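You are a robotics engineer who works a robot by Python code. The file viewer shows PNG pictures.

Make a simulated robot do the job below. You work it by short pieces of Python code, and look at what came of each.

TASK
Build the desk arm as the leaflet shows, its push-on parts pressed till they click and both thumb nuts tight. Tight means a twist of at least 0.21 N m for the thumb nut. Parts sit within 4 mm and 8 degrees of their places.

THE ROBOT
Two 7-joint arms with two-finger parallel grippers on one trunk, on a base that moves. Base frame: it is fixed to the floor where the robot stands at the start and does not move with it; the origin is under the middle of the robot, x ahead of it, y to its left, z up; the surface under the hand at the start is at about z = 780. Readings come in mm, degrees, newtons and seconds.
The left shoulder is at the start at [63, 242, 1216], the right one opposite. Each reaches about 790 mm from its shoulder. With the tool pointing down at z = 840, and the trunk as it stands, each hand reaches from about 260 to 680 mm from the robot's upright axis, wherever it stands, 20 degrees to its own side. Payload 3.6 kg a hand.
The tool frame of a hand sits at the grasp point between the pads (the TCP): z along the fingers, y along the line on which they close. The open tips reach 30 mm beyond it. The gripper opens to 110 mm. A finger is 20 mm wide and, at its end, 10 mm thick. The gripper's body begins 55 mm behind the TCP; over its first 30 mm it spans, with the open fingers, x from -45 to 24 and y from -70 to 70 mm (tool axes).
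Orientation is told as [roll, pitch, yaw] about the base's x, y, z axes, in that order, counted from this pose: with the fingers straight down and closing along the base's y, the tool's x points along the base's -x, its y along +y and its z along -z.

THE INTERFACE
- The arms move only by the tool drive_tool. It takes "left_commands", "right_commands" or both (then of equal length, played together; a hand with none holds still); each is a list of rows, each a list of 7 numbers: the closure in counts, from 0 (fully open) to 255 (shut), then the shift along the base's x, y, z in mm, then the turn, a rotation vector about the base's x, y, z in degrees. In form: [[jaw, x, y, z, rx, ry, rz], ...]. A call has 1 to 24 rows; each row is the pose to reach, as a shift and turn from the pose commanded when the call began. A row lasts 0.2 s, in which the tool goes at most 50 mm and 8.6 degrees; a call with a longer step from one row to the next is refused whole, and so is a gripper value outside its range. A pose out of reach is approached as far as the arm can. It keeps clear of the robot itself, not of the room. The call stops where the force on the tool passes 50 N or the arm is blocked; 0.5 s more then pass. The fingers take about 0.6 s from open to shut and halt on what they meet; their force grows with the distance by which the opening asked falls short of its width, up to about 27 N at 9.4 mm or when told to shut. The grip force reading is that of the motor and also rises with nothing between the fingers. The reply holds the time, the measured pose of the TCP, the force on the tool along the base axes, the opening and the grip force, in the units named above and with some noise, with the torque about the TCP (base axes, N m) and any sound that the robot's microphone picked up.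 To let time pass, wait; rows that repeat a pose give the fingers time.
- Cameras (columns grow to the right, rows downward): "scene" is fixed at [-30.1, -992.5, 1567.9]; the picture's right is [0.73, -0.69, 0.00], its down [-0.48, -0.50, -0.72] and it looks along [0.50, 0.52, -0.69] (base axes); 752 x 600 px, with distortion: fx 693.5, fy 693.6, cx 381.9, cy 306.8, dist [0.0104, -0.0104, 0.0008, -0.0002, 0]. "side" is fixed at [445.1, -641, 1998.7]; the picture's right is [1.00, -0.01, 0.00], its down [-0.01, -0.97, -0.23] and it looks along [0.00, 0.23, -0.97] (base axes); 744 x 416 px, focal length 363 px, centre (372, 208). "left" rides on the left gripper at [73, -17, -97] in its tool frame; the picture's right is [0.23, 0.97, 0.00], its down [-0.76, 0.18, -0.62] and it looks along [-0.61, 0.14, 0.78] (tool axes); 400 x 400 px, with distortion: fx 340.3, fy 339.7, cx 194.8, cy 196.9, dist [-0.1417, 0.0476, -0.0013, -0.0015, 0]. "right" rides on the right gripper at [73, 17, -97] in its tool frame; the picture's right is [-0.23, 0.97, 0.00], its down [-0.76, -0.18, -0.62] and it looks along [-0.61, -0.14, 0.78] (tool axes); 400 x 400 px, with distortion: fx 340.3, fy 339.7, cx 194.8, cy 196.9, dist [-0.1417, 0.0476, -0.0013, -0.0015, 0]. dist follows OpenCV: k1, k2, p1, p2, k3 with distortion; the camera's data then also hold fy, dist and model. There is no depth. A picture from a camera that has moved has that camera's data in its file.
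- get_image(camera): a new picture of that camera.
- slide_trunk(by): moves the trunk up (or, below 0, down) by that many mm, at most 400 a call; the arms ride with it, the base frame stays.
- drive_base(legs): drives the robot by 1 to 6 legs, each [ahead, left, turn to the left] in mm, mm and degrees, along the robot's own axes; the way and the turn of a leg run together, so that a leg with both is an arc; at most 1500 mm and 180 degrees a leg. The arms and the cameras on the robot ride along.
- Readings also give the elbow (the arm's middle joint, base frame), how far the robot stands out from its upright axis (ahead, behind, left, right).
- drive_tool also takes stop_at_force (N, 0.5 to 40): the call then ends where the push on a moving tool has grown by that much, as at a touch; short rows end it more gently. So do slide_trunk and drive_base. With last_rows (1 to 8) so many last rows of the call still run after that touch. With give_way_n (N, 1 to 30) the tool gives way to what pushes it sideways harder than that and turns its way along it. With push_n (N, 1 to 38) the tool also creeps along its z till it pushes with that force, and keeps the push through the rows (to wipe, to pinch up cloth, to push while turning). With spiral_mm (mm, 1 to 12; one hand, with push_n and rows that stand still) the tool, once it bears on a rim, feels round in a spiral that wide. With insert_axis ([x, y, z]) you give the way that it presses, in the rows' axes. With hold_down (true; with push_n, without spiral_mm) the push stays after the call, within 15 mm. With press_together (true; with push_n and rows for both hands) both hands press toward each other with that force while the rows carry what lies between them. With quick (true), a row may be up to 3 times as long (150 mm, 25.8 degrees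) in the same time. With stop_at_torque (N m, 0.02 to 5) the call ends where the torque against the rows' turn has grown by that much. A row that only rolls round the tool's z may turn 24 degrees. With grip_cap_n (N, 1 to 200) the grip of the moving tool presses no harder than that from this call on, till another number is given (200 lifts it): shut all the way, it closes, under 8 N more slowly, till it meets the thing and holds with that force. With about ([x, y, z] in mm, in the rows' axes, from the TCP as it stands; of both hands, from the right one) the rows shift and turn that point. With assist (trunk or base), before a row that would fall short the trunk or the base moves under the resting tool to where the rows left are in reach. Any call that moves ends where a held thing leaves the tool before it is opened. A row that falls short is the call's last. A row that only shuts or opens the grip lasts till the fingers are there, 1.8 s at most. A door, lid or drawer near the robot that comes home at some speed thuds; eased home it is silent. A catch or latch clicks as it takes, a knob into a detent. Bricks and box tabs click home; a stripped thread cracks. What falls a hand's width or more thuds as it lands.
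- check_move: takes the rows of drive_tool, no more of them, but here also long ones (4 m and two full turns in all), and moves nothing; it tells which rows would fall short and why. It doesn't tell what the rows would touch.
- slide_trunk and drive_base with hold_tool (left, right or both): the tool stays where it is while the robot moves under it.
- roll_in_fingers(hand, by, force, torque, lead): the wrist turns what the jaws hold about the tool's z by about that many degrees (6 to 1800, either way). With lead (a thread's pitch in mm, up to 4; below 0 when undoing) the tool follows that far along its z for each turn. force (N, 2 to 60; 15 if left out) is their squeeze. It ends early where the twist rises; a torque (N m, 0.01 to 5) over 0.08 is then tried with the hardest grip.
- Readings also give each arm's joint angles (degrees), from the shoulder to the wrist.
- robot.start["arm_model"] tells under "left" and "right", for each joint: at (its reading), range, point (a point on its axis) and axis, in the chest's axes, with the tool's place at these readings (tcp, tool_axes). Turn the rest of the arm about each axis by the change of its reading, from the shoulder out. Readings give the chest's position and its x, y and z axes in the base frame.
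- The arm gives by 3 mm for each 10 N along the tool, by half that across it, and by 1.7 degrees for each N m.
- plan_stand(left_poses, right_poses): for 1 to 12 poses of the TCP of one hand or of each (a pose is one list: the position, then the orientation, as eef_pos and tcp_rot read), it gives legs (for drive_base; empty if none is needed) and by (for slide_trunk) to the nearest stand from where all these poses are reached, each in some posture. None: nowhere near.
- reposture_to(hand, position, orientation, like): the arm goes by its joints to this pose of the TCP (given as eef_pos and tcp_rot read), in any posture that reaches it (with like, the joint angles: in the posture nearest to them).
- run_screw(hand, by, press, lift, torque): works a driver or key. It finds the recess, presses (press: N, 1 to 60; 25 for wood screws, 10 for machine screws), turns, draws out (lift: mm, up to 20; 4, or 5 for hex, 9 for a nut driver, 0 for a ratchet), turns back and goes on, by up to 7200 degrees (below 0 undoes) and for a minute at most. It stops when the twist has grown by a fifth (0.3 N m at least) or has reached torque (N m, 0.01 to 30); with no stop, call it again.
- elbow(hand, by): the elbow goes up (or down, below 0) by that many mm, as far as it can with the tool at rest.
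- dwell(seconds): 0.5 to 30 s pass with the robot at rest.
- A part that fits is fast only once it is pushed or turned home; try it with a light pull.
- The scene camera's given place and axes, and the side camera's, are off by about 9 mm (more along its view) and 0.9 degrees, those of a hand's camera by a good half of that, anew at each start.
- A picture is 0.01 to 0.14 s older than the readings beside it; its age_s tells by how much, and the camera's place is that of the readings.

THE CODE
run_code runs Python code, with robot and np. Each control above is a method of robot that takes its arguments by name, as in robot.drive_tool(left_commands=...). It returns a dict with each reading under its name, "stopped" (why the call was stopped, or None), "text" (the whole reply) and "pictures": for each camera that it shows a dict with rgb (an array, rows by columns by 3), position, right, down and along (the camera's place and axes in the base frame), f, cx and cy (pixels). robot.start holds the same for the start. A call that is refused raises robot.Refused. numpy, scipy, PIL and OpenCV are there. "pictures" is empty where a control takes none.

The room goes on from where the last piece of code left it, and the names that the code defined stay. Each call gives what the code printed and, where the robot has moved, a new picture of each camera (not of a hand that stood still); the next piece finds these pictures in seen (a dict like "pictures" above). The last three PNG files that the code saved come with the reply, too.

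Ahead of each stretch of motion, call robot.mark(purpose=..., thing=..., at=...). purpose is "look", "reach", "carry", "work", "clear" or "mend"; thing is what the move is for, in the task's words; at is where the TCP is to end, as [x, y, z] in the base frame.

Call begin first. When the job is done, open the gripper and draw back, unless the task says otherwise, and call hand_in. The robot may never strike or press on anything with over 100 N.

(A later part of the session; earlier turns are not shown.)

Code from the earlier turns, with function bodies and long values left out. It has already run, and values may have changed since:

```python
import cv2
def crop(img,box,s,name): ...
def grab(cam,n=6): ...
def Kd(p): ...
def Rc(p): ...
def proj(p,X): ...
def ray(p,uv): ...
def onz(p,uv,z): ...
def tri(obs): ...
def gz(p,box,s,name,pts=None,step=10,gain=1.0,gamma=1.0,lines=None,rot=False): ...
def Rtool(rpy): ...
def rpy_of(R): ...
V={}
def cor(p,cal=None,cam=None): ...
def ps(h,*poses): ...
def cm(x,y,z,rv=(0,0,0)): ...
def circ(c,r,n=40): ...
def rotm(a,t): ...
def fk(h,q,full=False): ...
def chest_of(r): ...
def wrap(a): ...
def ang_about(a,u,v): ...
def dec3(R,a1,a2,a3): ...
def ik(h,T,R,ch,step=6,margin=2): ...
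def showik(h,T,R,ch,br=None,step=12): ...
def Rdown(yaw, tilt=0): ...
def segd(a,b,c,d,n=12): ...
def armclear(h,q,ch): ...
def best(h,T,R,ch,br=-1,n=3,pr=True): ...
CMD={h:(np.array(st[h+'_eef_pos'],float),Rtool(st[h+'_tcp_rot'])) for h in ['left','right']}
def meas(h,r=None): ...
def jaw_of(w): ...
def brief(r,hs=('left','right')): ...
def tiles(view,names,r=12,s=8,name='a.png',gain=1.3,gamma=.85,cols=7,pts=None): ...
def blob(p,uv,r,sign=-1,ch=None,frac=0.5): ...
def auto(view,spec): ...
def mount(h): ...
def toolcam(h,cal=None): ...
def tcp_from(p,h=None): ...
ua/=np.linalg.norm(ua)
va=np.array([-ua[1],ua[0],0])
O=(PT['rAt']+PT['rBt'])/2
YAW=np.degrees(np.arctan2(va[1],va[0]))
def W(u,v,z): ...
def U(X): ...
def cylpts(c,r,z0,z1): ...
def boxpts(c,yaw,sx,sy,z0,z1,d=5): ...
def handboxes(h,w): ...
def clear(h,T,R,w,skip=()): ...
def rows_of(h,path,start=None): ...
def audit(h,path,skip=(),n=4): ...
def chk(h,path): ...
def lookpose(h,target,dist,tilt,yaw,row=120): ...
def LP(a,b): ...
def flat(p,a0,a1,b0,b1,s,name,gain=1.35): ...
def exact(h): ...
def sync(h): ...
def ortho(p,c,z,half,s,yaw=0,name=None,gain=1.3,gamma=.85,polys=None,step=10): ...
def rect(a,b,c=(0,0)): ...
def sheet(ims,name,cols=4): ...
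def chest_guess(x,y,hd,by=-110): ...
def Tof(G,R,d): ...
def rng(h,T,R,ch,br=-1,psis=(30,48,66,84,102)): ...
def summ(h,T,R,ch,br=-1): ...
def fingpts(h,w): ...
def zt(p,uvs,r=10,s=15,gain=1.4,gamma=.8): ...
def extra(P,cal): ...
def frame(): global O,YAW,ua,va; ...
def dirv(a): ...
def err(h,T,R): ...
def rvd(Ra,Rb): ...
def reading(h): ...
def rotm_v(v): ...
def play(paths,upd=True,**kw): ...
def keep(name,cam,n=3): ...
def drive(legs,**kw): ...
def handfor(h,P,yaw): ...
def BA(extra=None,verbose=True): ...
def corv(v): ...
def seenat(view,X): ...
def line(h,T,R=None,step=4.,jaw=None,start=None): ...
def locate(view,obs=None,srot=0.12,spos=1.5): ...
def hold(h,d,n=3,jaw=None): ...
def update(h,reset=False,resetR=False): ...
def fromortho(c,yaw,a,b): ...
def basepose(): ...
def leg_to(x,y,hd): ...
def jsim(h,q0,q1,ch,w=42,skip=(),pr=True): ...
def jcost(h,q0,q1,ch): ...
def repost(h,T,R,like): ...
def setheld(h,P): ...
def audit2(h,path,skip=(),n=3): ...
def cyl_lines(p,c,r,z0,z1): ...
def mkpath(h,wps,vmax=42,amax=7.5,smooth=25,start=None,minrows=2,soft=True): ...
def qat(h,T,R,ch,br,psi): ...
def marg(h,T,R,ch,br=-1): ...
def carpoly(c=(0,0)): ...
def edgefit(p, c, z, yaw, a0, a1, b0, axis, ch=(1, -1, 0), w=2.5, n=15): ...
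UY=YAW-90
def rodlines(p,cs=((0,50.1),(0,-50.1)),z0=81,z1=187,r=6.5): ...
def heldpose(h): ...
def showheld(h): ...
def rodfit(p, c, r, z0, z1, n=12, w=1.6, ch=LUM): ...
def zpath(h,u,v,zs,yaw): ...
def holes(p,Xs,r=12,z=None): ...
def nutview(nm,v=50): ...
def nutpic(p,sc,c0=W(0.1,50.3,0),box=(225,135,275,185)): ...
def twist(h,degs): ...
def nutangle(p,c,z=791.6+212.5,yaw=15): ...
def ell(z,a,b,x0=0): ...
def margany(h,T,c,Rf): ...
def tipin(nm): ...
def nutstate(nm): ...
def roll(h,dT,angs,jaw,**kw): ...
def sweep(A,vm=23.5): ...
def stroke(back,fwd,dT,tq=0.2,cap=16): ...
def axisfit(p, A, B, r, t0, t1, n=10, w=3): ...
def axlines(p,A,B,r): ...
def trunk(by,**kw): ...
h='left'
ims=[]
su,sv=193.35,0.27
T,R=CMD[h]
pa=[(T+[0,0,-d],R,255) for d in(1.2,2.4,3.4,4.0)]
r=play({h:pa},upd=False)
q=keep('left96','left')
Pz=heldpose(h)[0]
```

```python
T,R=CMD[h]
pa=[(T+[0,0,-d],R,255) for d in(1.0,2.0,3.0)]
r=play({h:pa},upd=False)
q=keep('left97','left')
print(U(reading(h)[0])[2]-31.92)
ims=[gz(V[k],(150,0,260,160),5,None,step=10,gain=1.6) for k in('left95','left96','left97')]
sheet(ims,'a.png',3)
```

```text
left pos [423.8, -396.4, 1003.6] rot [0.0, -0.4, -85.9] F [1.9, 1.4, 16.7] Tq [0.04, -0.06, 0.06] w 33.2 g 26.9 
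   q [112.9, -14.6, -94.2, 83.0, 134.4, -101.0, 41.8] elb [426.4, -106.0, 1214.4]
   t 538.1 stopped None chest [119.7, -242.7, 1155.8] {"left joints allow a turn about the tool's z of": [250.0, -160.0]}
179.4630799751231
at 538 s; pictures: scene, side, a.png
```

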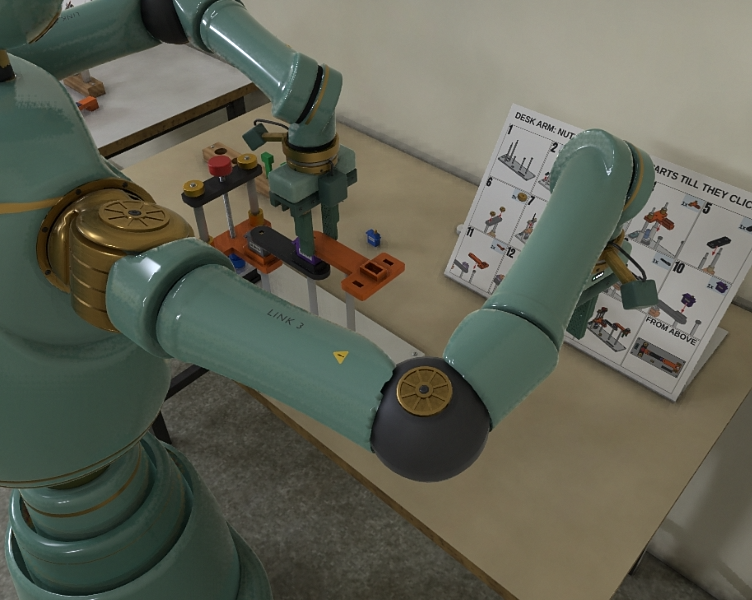

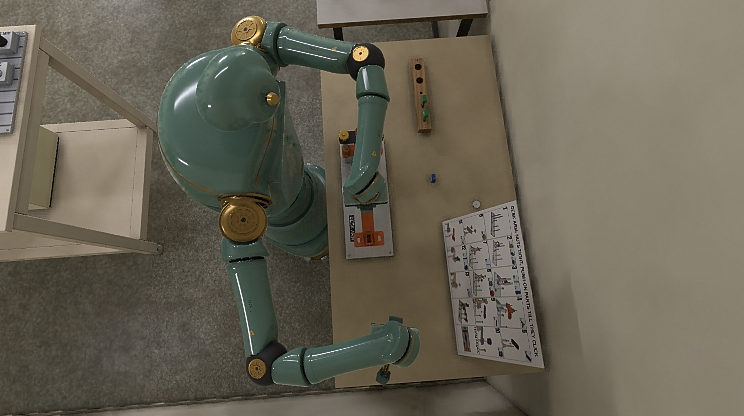

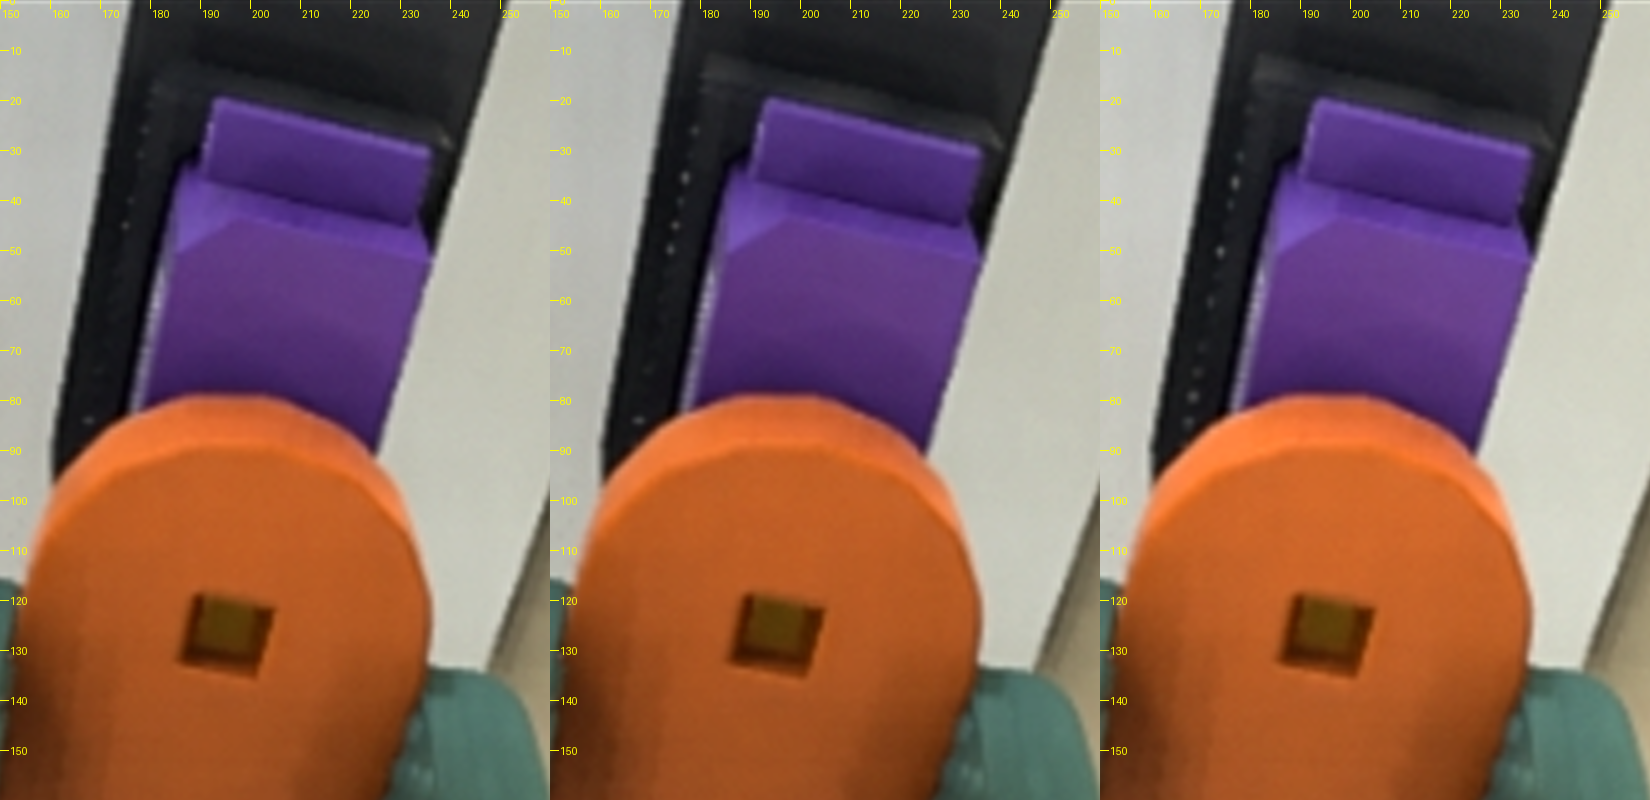

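```python
def shift(a,b,box):
    x0,y0,x1,y1=box
    A=cv2.cvtColor(V[a]['rgb'],cv2.COLOR_RGB2GRAY).astype(np.float32);B=cv2.cvtColor(V[b]['rgb'],cv2.COLOR_RGB2GRAY).astype(np.float32)
    M=np.array([[1,0,x0],[0,1,y0]],np.float32)
    cc,M=cv2.findTransformECC(A[y0:y1,x0:x1],B,M,cv2.MOTION_TRANSLATION,(3,100,1e-6),None,3)
    return (M[:,2]-[x0,y0]).round(2).tolist(),round(cc,3)
BX={'purple':(186,26,232,60),'spline':(184,117,207,138),'plate':(100,10,140,115),'fa':(160,74,238,100)}
for b in('left95','left96'):
    print(b,{k:shift('left97',b,x) for k,x in BX.items()})
T,R=CMD[h]
robot.mark(purpose='work',thing='forearm',at=(T+[0,0,6.8]).round(1).tolist())
pa=[(T+[0,0,d],R,255) for d in(2.5,5,6.3,6.8,6.8,6.8)]
r=play({h:pa},upd=False);print([l for l in r['text'].split('\n') if 'mean' in l])
keep('left98','left',5)
print({k:shift('left97','left98',x) for k,x in BX.items()})
```

```text
left95 {'purple': ([0.01, -0.07], 0.989), 'spline': ([-0.07, -0.01], 0.999), 'plate': ([0.73, 0.92], 0.995), 'fa': ([0.09, -0.04], 0.998)}
left96 {'purple': ([-0.06, 0.04], 0.997), 'spline': ([-0.02, -0.03], 0.999), 'plate': ([0.41, 0.35], 0.994), 'fa': ([0.09, -0.06], 0.998)}
left pos [421.6, -394.7, 1003.0] rot [0.0, -0.1, -86.0] F [-0.4, 3.6, 1.2] Tq [0.07, -0.02, 0.02] w 33.2 g 26.7 
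   q [113.2, -14.9, -94.3, 83.0, 134.9, -101.2, 42.0] elb [429.5, -108.4, 1217.0]
   t 539.5 stopped None chest [120.3, -242.9, 1155.6] {'left_mean force': [-0.12, 1.07, -0.63], 'right_mean force': [-0.04, -0.1, 0.35], "left joints allow a turn about the tool's z of": [250.0, -160.0]}
['left_mean force: [-0.12, 1.07, -0.63]', 'right_mean force: [-0.04, -0.1, 0.35]']
{'purple': ([-0.08, -0.11], 0.989), 'spline': ([-0.03, -0.05], 0.999), 'plate': ([0.98, 1.08], 0.995), 'fa': ([1.21, -0.19], 0.982)}
at 540 s; pictures: scene, side
```

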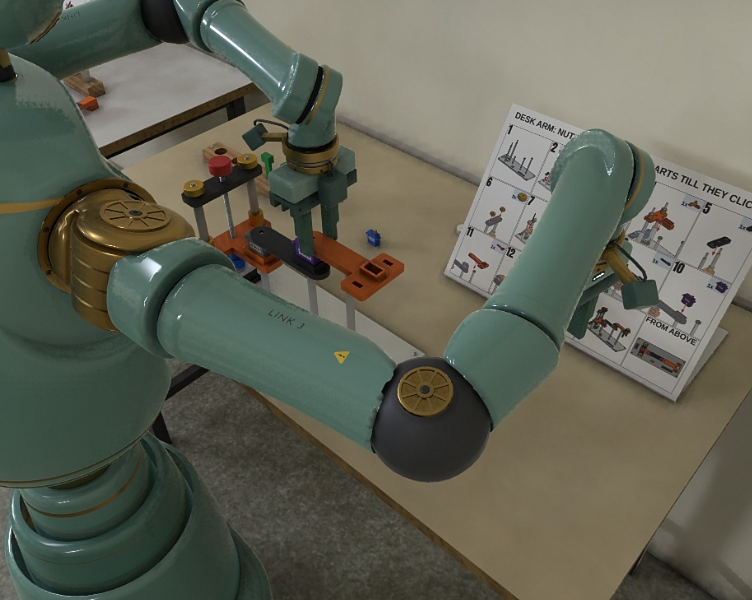

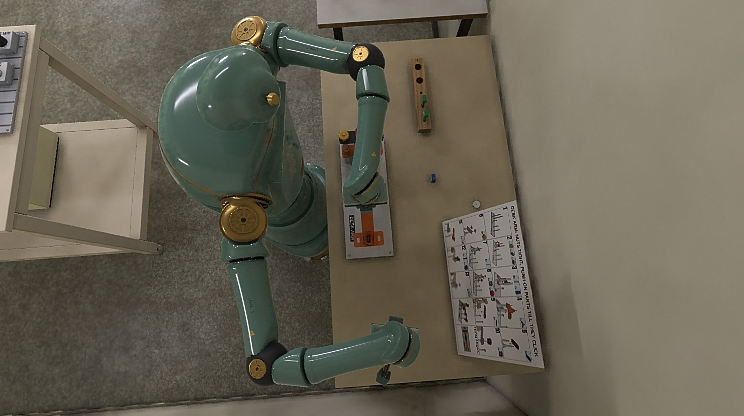

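```python
T,R=CMD[h]
r=play({h:[(T+[0,0,0.8],R,255)]*4},upd=False)
keep('left99','left',5)
BX['ua']=(160,2,250,20)
print({k:shift('left97','left99',x) for k,x in BX.items()})
ims=[gz(V[k],(150,0,260,160),5,None,step=10,gain=1.8) for k in('left97','left98','left99')]
sheet(ims,'a.png',3)
```

```text
left pos [422.0, -394.7, 1003.2] rot [-0.1, 0.0, -86.0] F [-0.6, 1.7, -1.3] Tq [0.09, 0.02, -0.04] w 33.2 g 27.1 
   q [113.3, -14.9, -94.3, 82.8, 135.0, -101.4, 41.9] elb [429.5, -108.4, 1217.0]
   t 540.4 stopped None chest [120.8, -240.9, 1156.5] {'left_mean force': [-0.67, 1.1, -1.19], 'right_mean force': [0.07, 0.22, 0.05], "left joints allow a turn about the tool's z of": [250.0, -160.0]}
{'purple': ([-0.24, -0.14], 0.986), 'spline': ([-0.04, -0.05], 0.999), 'plate': ([0.78, 1.29], 0.994), 'fa': ([1.04, -0.13], 0.986), 'ua': ([1.14, -0.03], 0.997)}
at 540 s; pictures: scene, side, a.png
```

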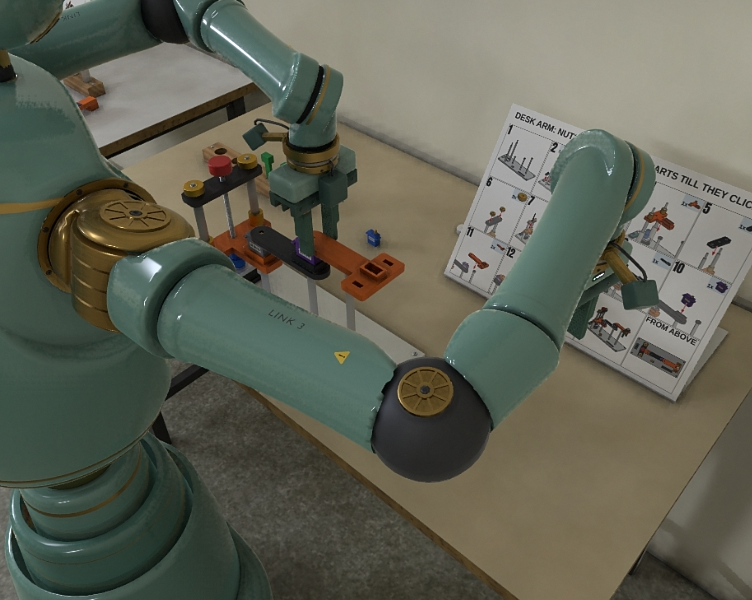

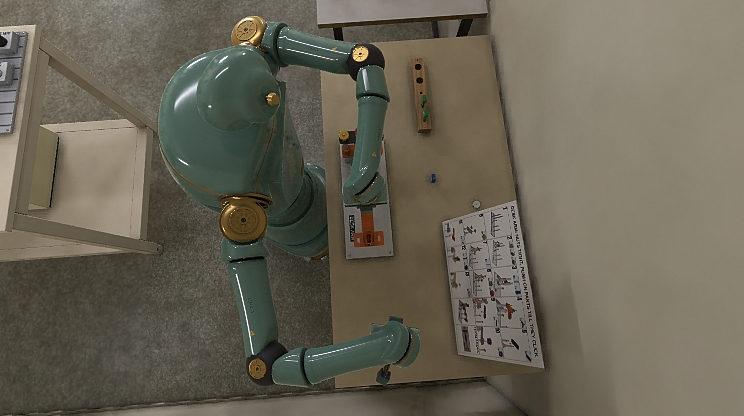

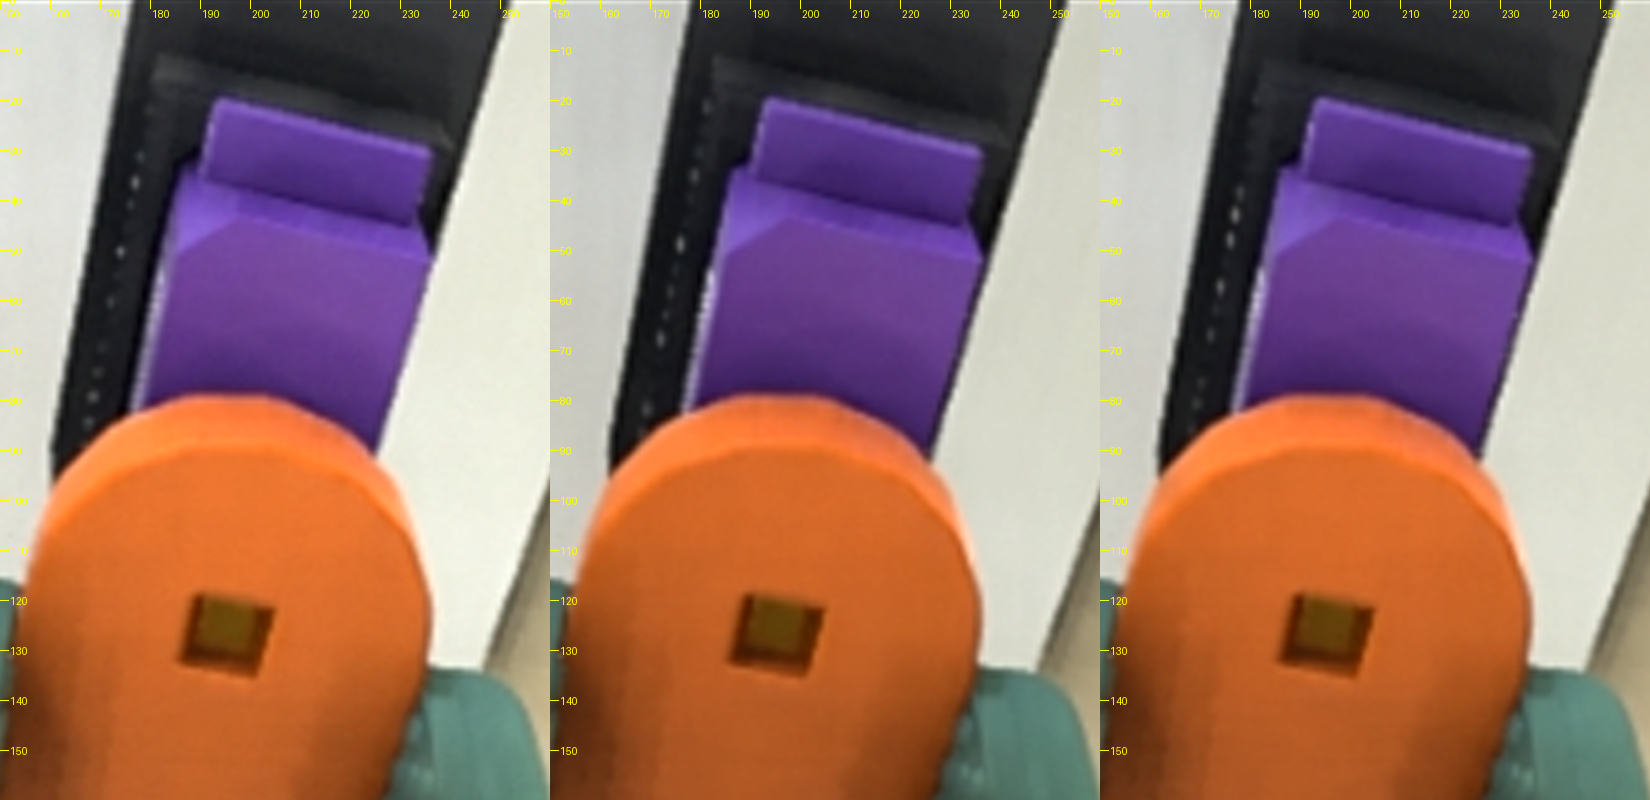

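```python
T,R=CMD[h]
robot.mark(purpose='mend',thing='purple servo',at=(T+[0,0,8]).round(1).tolist())
r=play({h:[(T+[-0.1,0.2,d],R,255) for d in(1,2.5,4.5,6.5,8)]},upd=False,stop_at_force=3)
keep('left100','left',5)
print({k:shift('left97','left100',x) for k,x in BX.items() if k in('purple','spline')})
ims=[gz(V[k],(150,0,260,160),5,None,step=10,gain=1.8) for k in('left99','left100')]
sheet(ims,'a.png',3)
gz(keep('scene100','scene',4),(230,200,420,320),8,'b.png',gain=1.4)
```

```text
left pos [422.4, -398.4, 1004.2] rot [0.1, 0.2, -86.0] F [-0.2, 3.2, -1.1] Tq [0.21, -0.02, 0.01] w 33.2 g 26.4 
   q [113.4, -15.1, -94.3, 82.6, 135.3, -101.6, 42.0] elb [426.2, -107.3, 1216.5]
   t 541.4 stopped stopped in row 2 (left hand): the force on the tool changed by as much as was asked; the commanded pose now lies on the row's line, as far along as the tool got chest [120.8, -240.7, 1156.5] {"left joints allow a turn about the tool's z of": [250.0, -160.0], 'stopped in row 2 (left hand)': "the force on the tool changed by as much as was asked; the commanded pose now lies on the row's line, as far along as the tool got"}
   innov left [-1.7 -1.5 -8.1] [ 0.36 -0.19  0.02] k 1.00
{'purple': ([-0.24, -0.19], 0.981), 'spline': ([-0.0, 0.02], 0.999)}
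at 541 s; pictures: scene, side, a.png, b.png
```

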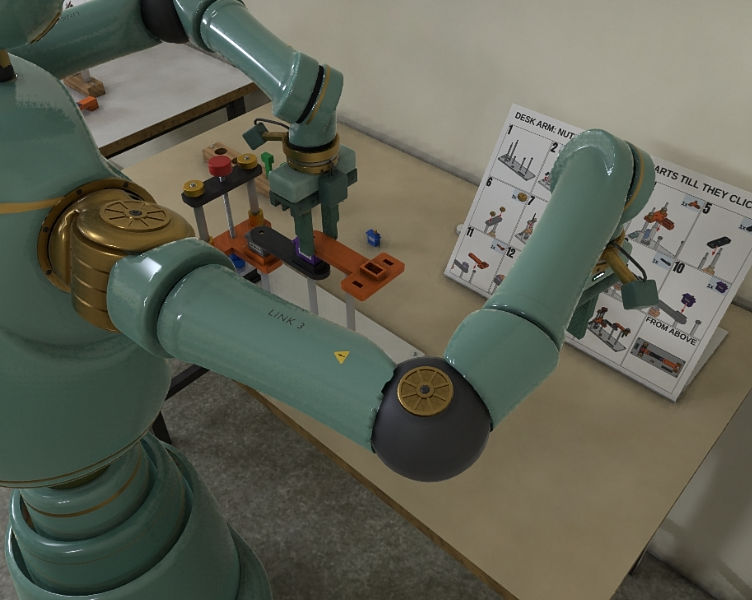

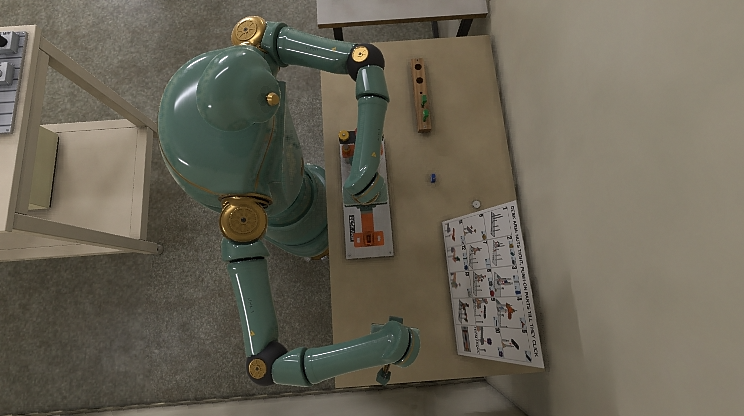

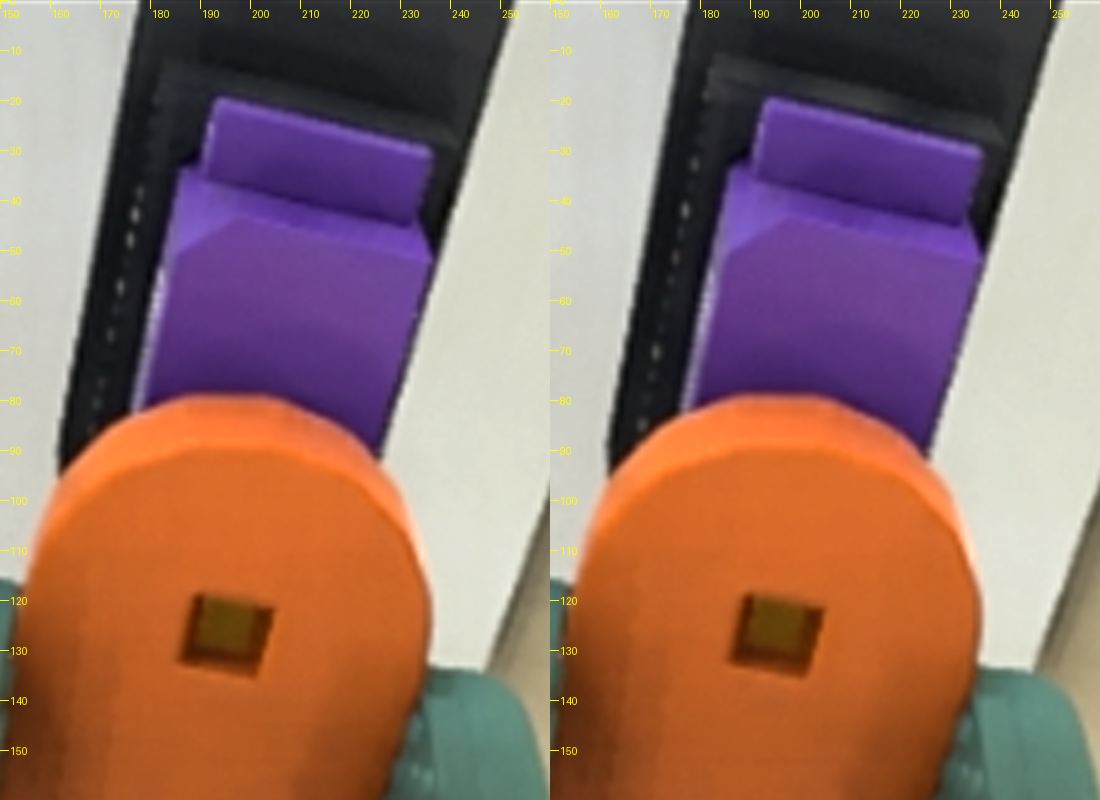

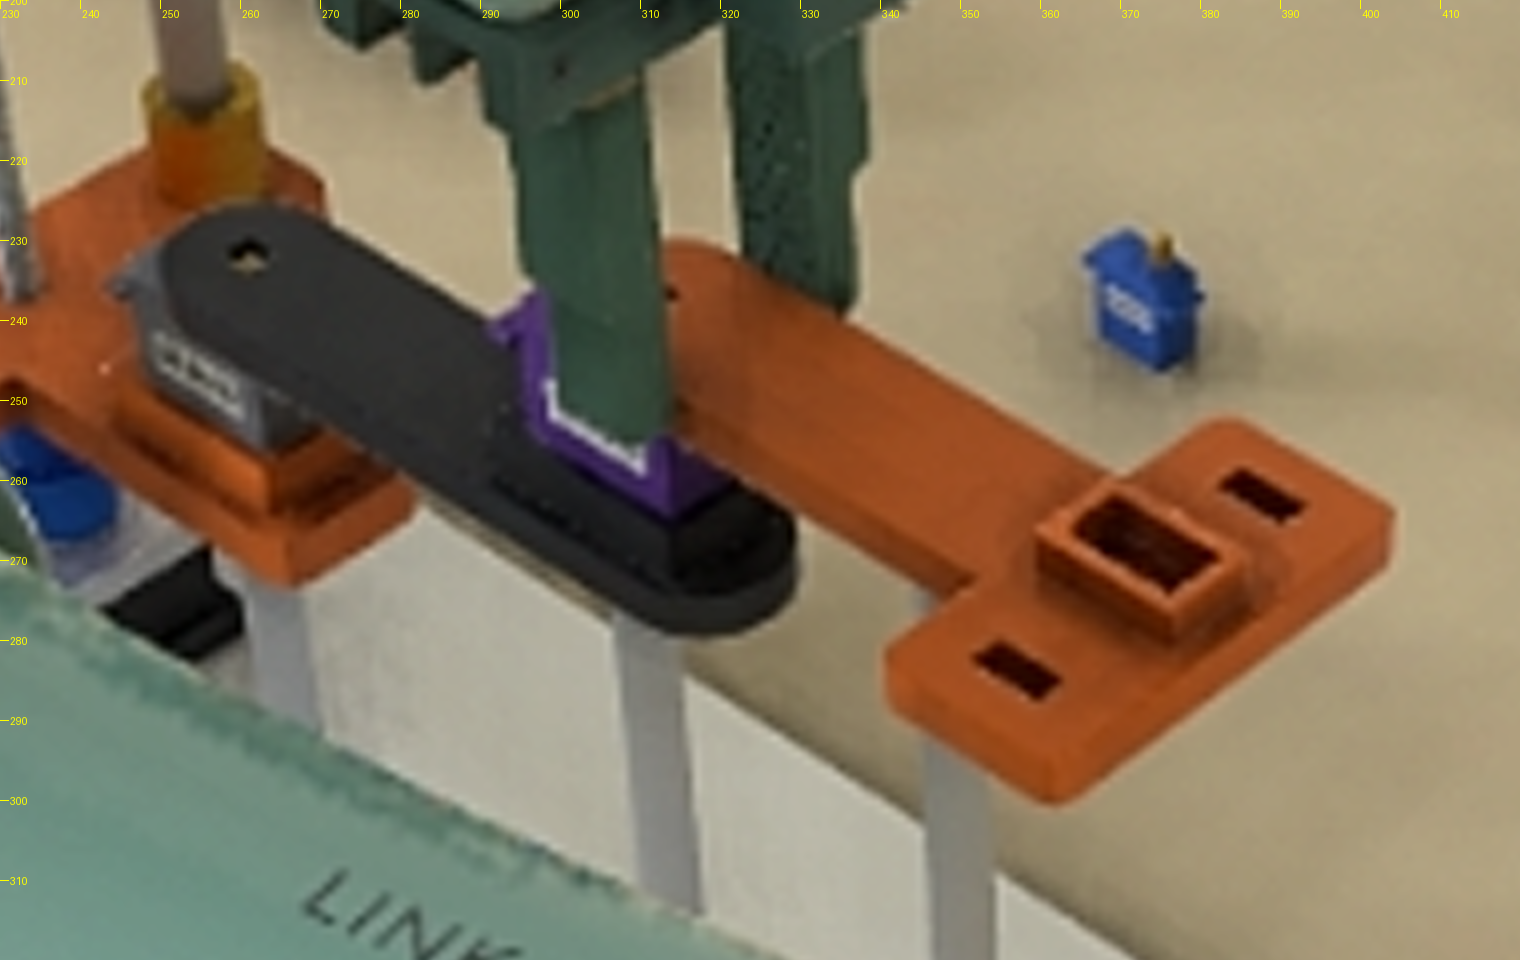

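```python
def mf(r,h='left'): return np.array(r[h+'_mean force'])
print({k:shift('left97','left100',x) for k,x in BX.items()})
T,R=CMD[h]
r=play({h:[(T-0.8*ua,R,255)]*4},upd=False)
keep('left101','left',5)
print({k:shift('left97','left101',x) for k,x in BX.items()})
```

```text
{'purple': ([-0.24, -0.19], 0.981), 'spline': ([-0.0, 0.02], 0.999), 'plate': ([0.68, 1.36], 0.992), 'fa': ([0.75, -0.18], 0.989), 'ua': ([1.03, -1.02], 0.995)}
left pos [421.9, -398.2, 1004.4] rot [0.1, 0.0, -86.0] F [1.6, 1.1, -0.9] Tq [0.09, -0.05, -0.03] w 33.2 g 26.9 
   q [113.5, -14.9, -94.2, 83.0, 135.1, -101.4, 42.1] elb [426.2, -107.3, 1216.5]
   t 542.3 stopped None chest [121.0, -240.9, 1156.5] {'left_mean force': [0.62, 1.66, -0.75], 'right_mean force': [-0.12, 0.09, -0.23], "left joints allow a turn about the tool's z of": [250.0, -160.0]}
{'purple': ([-0.13, -0.18], 0.98), 'spline': ([0.03, 0.01], 0.999), 'plate': ([1.17, 1.11], 0.991), 'fa': ([1.14, -0.19], 0.982), 'ua': ([1.5, -0.52], 0.995)}
at 542 s; pictures: scene, side
```

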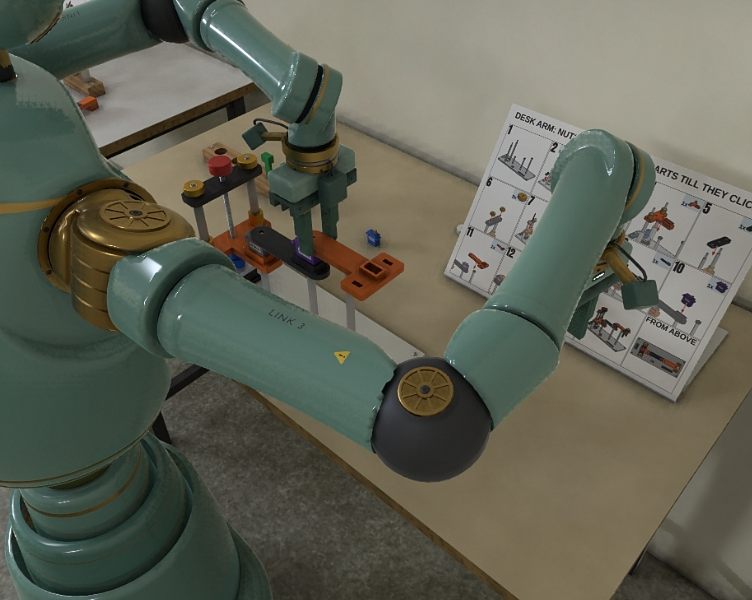

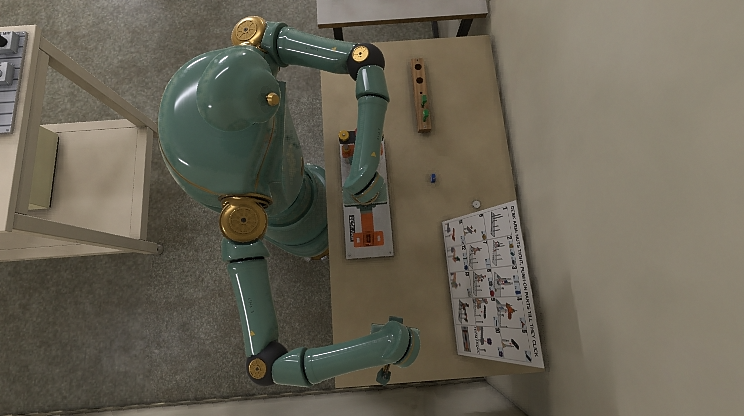

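```python
T,R=CMD[h];T1=T-0.9*ua+0.15*va
r=play({h:[(T1+[0,0,d],R,255) for d in(0,0.8,2,3.5,5,6.5,7,7,7)]},upd=False,stop_at_force=3)
keep('left102','left',5)
print({k:shift('left97','left102',x) for k,x in BX.items() if k in('purple','spline')})
ims=[gz(V[k],(150,0,260,160),5,None,step=10,gain=1.8) for k in('left101','left102')]
sheet(ims,'a.png',3)
gz(keep('scene102','scene',4),(230,200,420,320),8,'b.png',gain=1.4)
```

```text
left pos [422.8, -393.9, 1012.5] rot [0.0, -0.1, -85.9] F [0.1, 0.5, -1.3] Tq [0.01, 0.02, 0.02] w 33.2 g 26.9 
   q [114.3, -14.5, -93.7, 83.1, 136.1, -101.9, 42.1] elb [425.4, -104.6, 1221.9]
   t 544.3 stopped None chest [120.9, -241.0, 1156.5] {'left_mean force': [0.38, -0.03, -0.81], 'right_mean force': [-0.47, -0.15, 0.05], "left joints allow a turn about the tool's z of": [250.0, -160.0]}
{'purple': ([-1.04, -0.44], 0.93), 'spline': ([-0.01, 0.3], 0.995)}
at 544 s; pictures: scene, left, side, a.png, b.png
```

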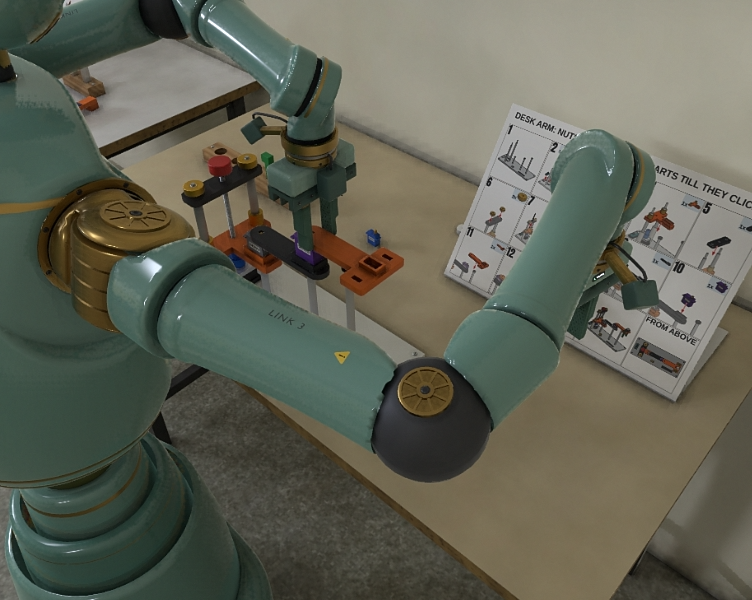

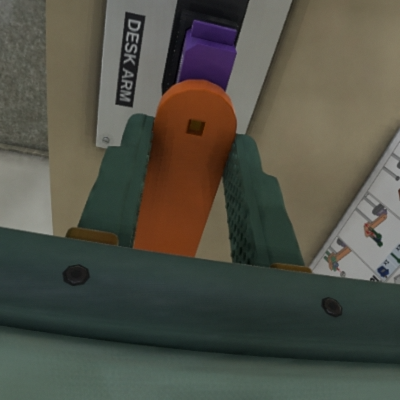

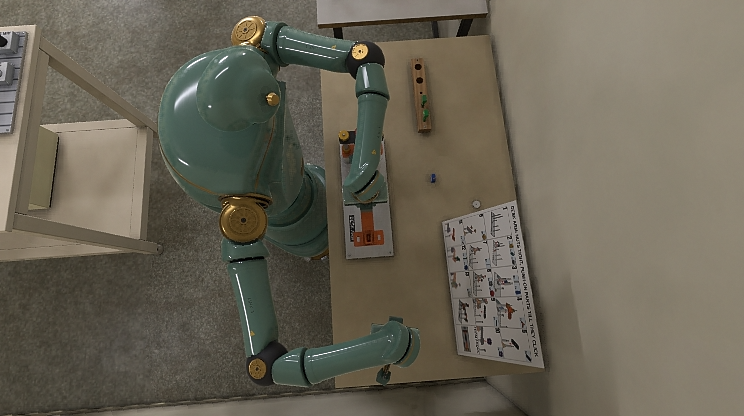

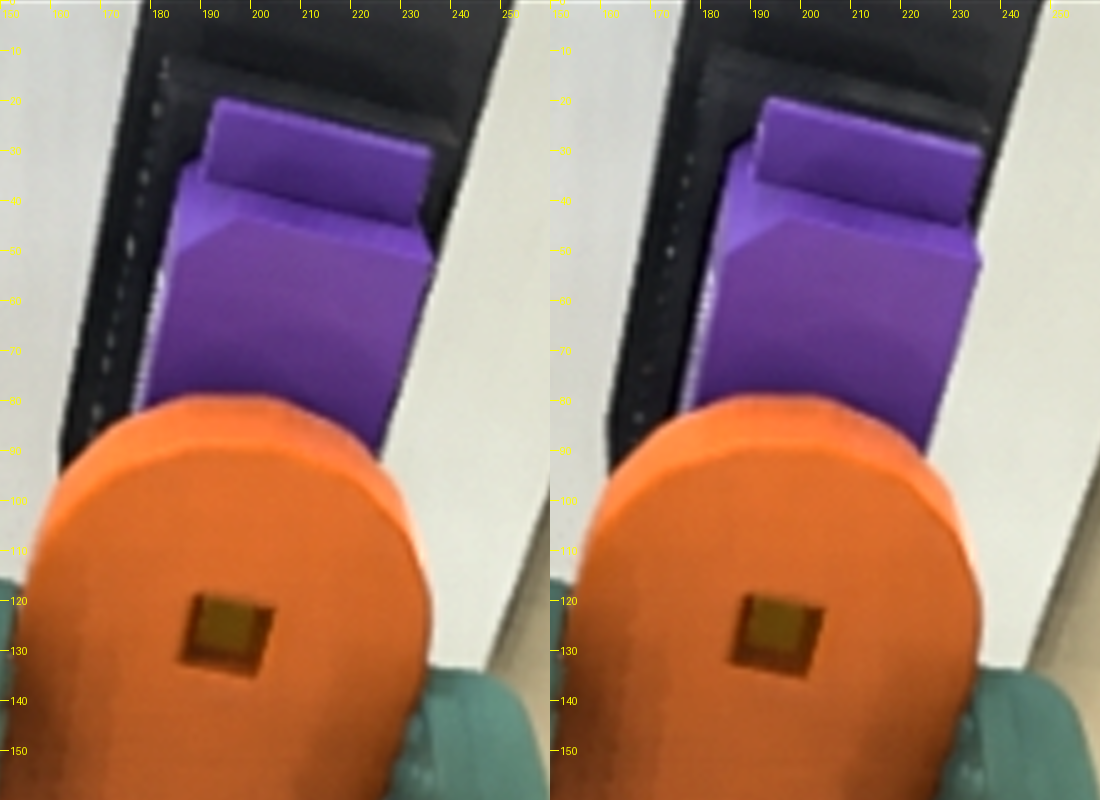

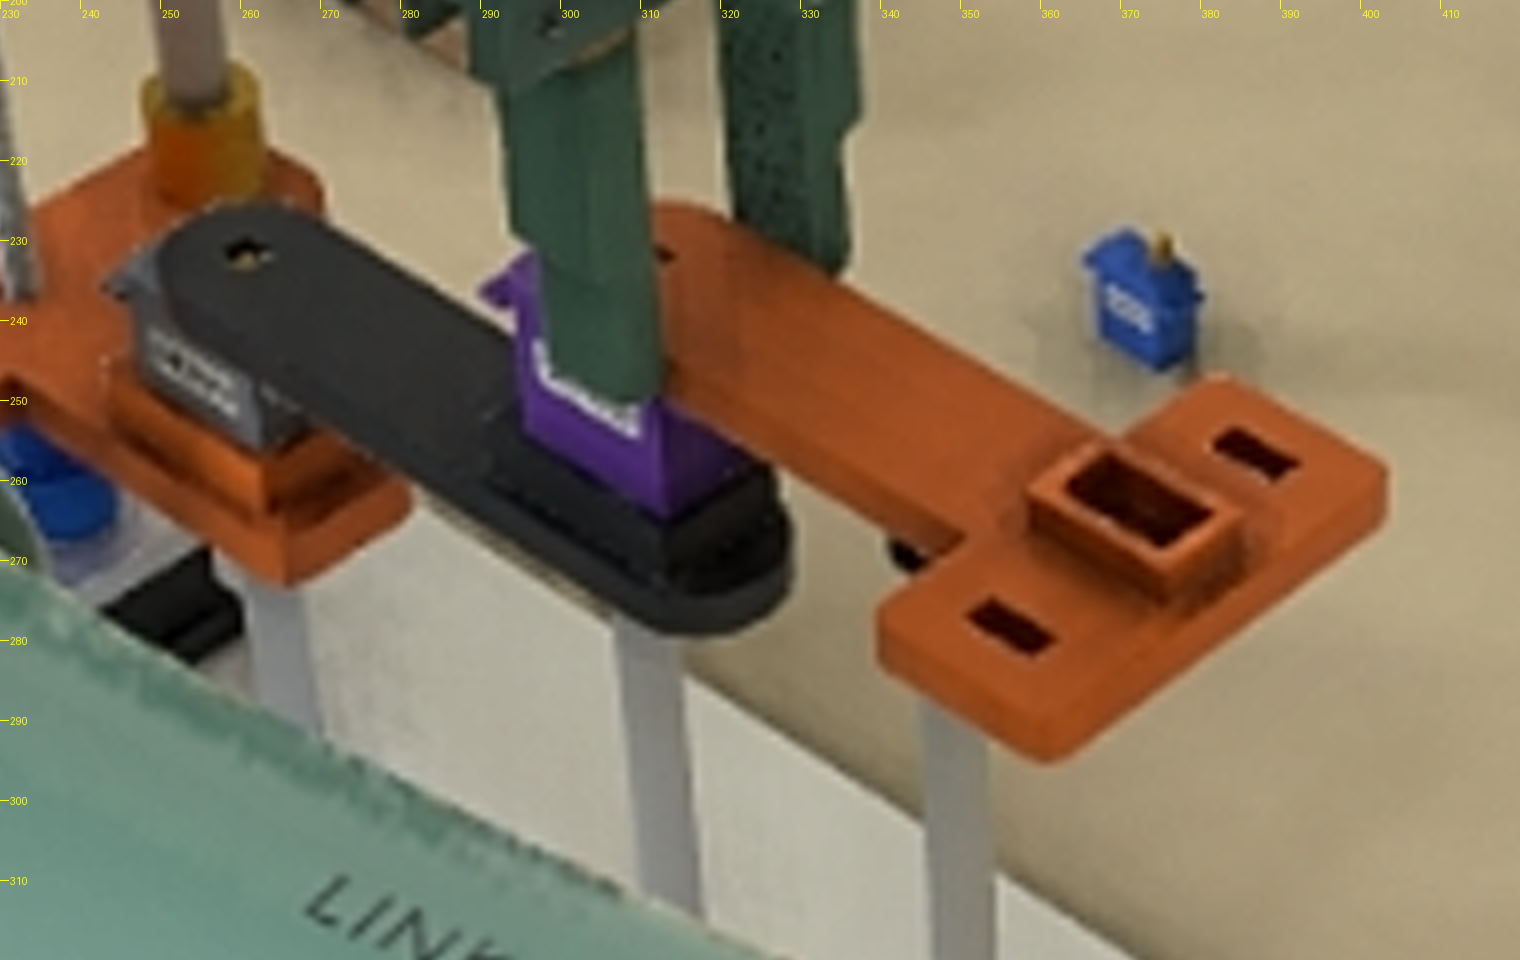

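```python
ims=[]
a=cor(V['left94']);b=dict(a);b['rgb']=V['left102']['rgb']
for pp in(a,b):
    ims.append(ortho(pp,W(160,0,0)[:2],O[2]+152.6,22,20,yaw=YAW,gain=3,gamma=.6,step=5))
    c=W(160,0,0)[:2]
    print(edgefit(pp,c,O[2]+140.6,YAW,-12,6,17,0,ch=(.3,.3,.3),w=3),edgefit(pp,c,O[2]+140.6,YAW,-12,16,-18,0,ch=(.3,.3,.3),w=3))
sheet(ims,'a.png',2)
print({k:shift('left94','left102',x) for k,x in BX.items() if k in('ua','plate')})
```

```text
Traceback (most recent call last):
  File "code211", line 7, in <module>
    print(edgefit(pp,c,O[2]+140.6,YAW,-12,6,17,0,ch=(.3,.3,.3),w=3),edgefit(pp,c,O[2]+140.6,YAW,-12,16,-18,0,ch=(.3,.3,.3),w=3))
                                                                    ~~~~~~~^^^^^^^^^^^^^^^^^^^^^^^^^^^^^^^^^^^^^^^^^^^^^^^^^^^^
  File "code98", line 12, in edgefit
    out=np.array(out);k=np.polyfit(out[:,0],out[:,1],1);res=out[:,1]-np.polyval(k,out[:,0]);m=abs(res)<max(.15,2*np.median(abs(res)));k=np.polyfit(out[m,0],out[m,1],1)
                                                                                                                                        ~~~~~~~~~~^^^^^^^^^^^^^^^^^^^^^
TypeError: expected non-empty vector for x
at 544 s; pictures: none, as the robot has not moved
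```

```python
ims=[]
for pp in(a,b):
    ims.append(ortho(pp,W(170,0,0)[:2],O[2]+140.6,24,18,yaw=YAW,gain=3,gamma=.6,step=5))
sheet(ims,'a.png',2)
print({k:shift('left94','left102',x) for k,x in BX.items() if k in('ua','plate')})
print(shift('left94','left102',(160,0,190,70)),shift('left94','left102',(236,0,256,30)))
```

```text
{'plate': ([0.11, 2.04], 0.99), 'ua': ([-0.45, 6.64], 0.989)}
([-0.24, 6.52], 0.991) ([0.66, 1.57], 0.998)
at 544 s; pictures: a.png
```

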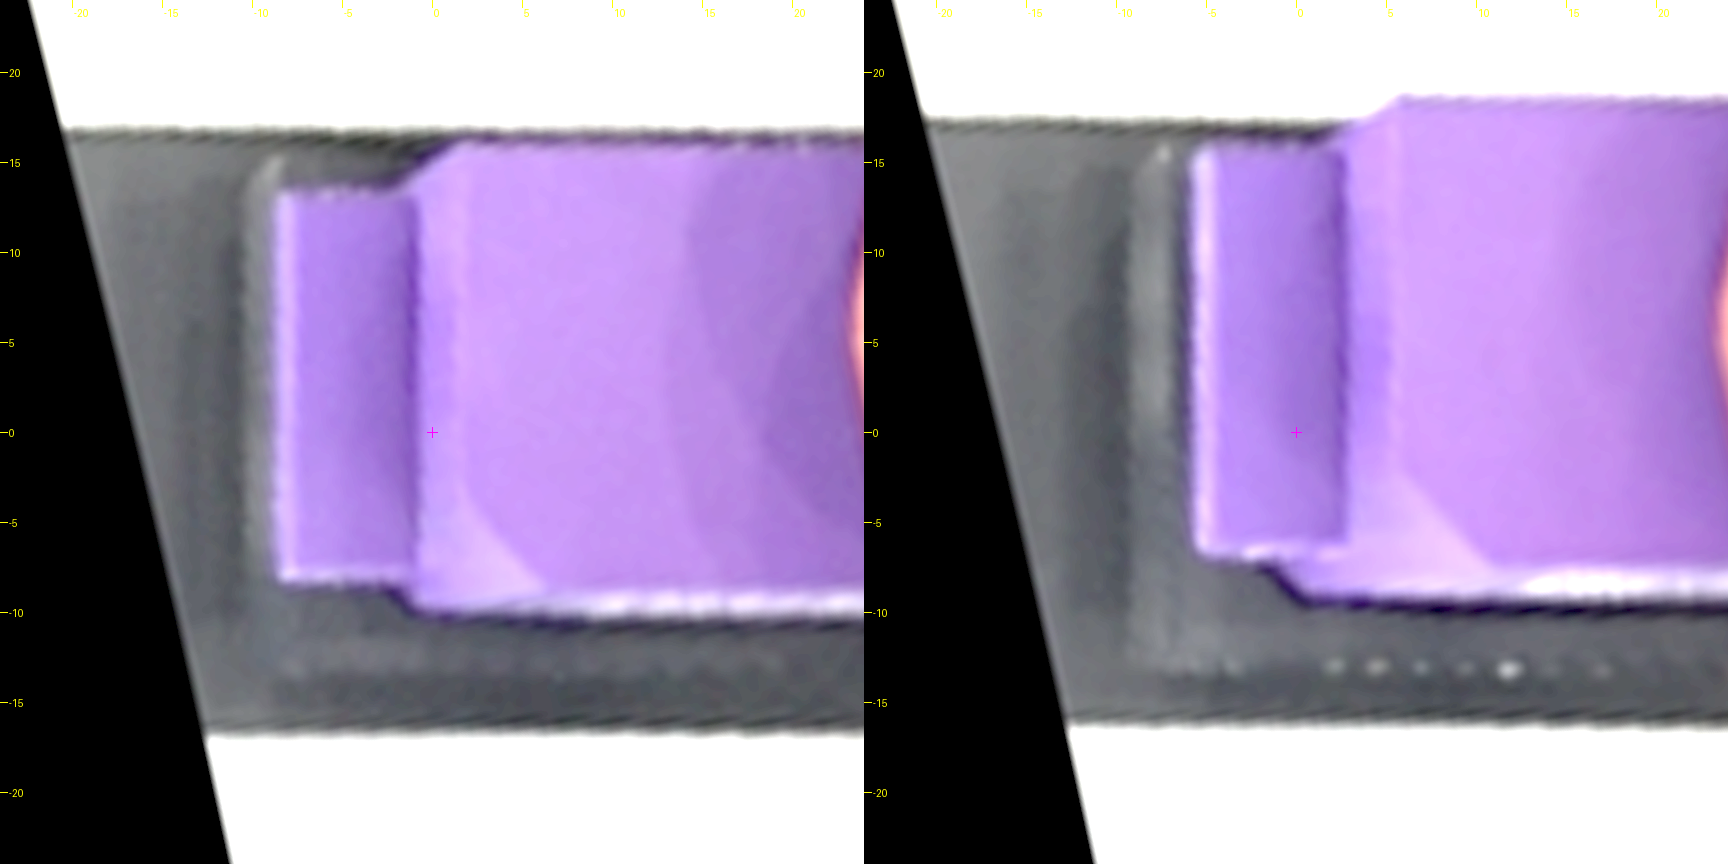

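```python
T,R=CMD[h]
robot.mark(purpose='work',thing='purple servo and forearm',at=(T+[0,0,-9]).round(1).tolist())
r=play({h:[(T+[0,0,-d],R,255) for d in(2,4,6,7.4,8.6,9.8,11,12.2)]},upd=False)
keep('left103','left',5)
print({k:shift('left97','left103',x) for k,x in BX.items()})
```

```text
left pos [422.2, -396.0, 1004.0] rot [-0.1, -0.3, -85.9] F [0.4, -1.7, 9.7] Tq [0.02, -0.01, 0.01] w 33.2 g 27.1 
   q [113.2, -14.5, -94.3, 83.3, 134.6, -101.0, 42.0] elb [425.1, -107.6, 1217.2]
   t 546.0 stopped None chest [120.4, -241.0, 1156.6] {"left joints allow a turn about the tool's z of": [250.0, -160.0]}
{'purple': ([-0.17, -0.02], 0.995), 'spline': ([0.01, -0.01], 0.999), 'plate': ([0.31, 1.72], 0.991), 'fa': ([0.5, -0.09], 0.995), 'ua': ([0.42, 0.26], 0.998)}
at 546 s; pictures: scene, left, side
```

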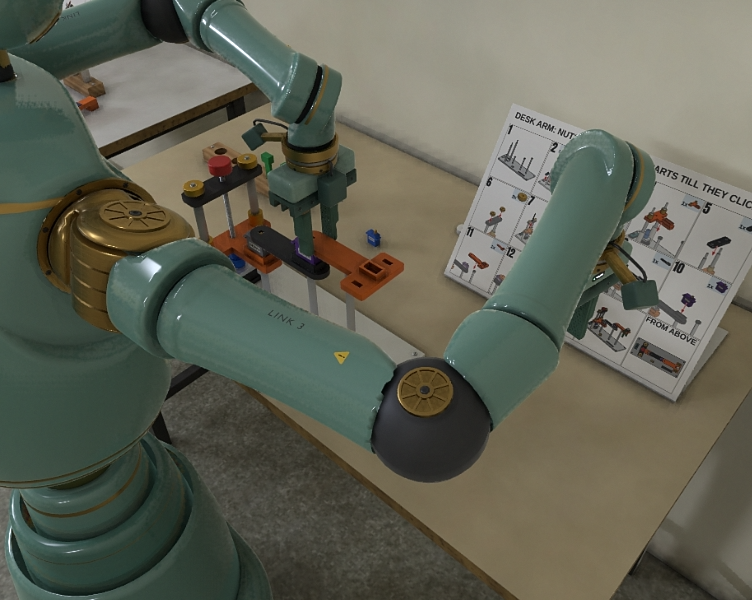

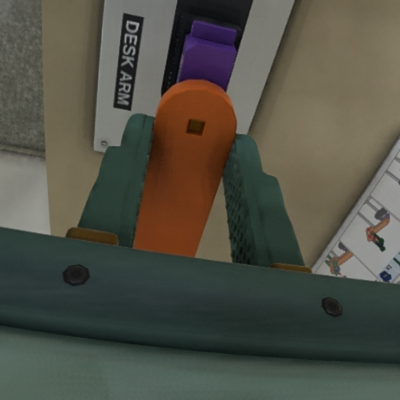

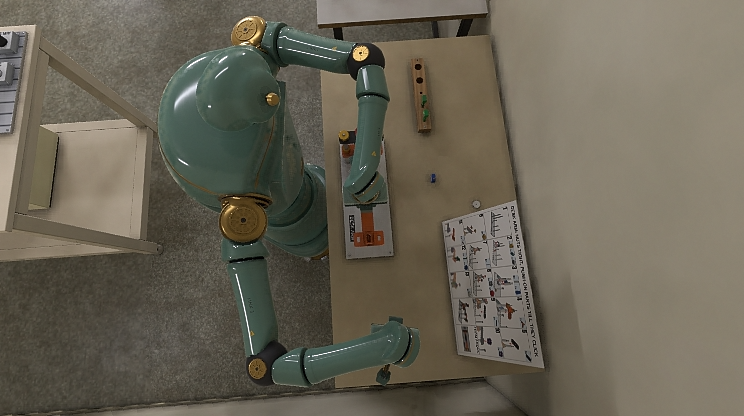

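```python
T,R=CMD[h]
r=play({h:[(T+[0,0,-d]+0.3*ua*d/3,R,255) for d in(1,2,3)]},upd=False)
keep('left104','left',5)
print({k:shift('left97','left104',x) for k,x in BX.items()})
```

```text
left pos [422.1, -395.9, 1003.9] rot [0.2, -0.2, -85.8] F [1.6, -1.4, 17.2] Tq [0.0, -0.01, 0.03] w 33.2 g 27.1 
   q [113.1, -14.5, -94.3, 83.4, 134.5, -100.9, 42.0] elb [427.3, -105.4, 1213.8]
   t 546.7 stopped None chest [119.6, -241.5, 1156.8] {"left joints allow a turn about the tool's z of": [250.0, -160.0]}
{'purple': ([-0.18, -0.02], 0.996), 'spline': ([0.02, -0.05], 0.999), 'plate': ([0.21, 1.45], 0.993), 'fa': ([0.55, -0.08], 0.995), 'ua': ([0.54, 0.51], 0.998)}
at 547 s; pictures: scene, side
```

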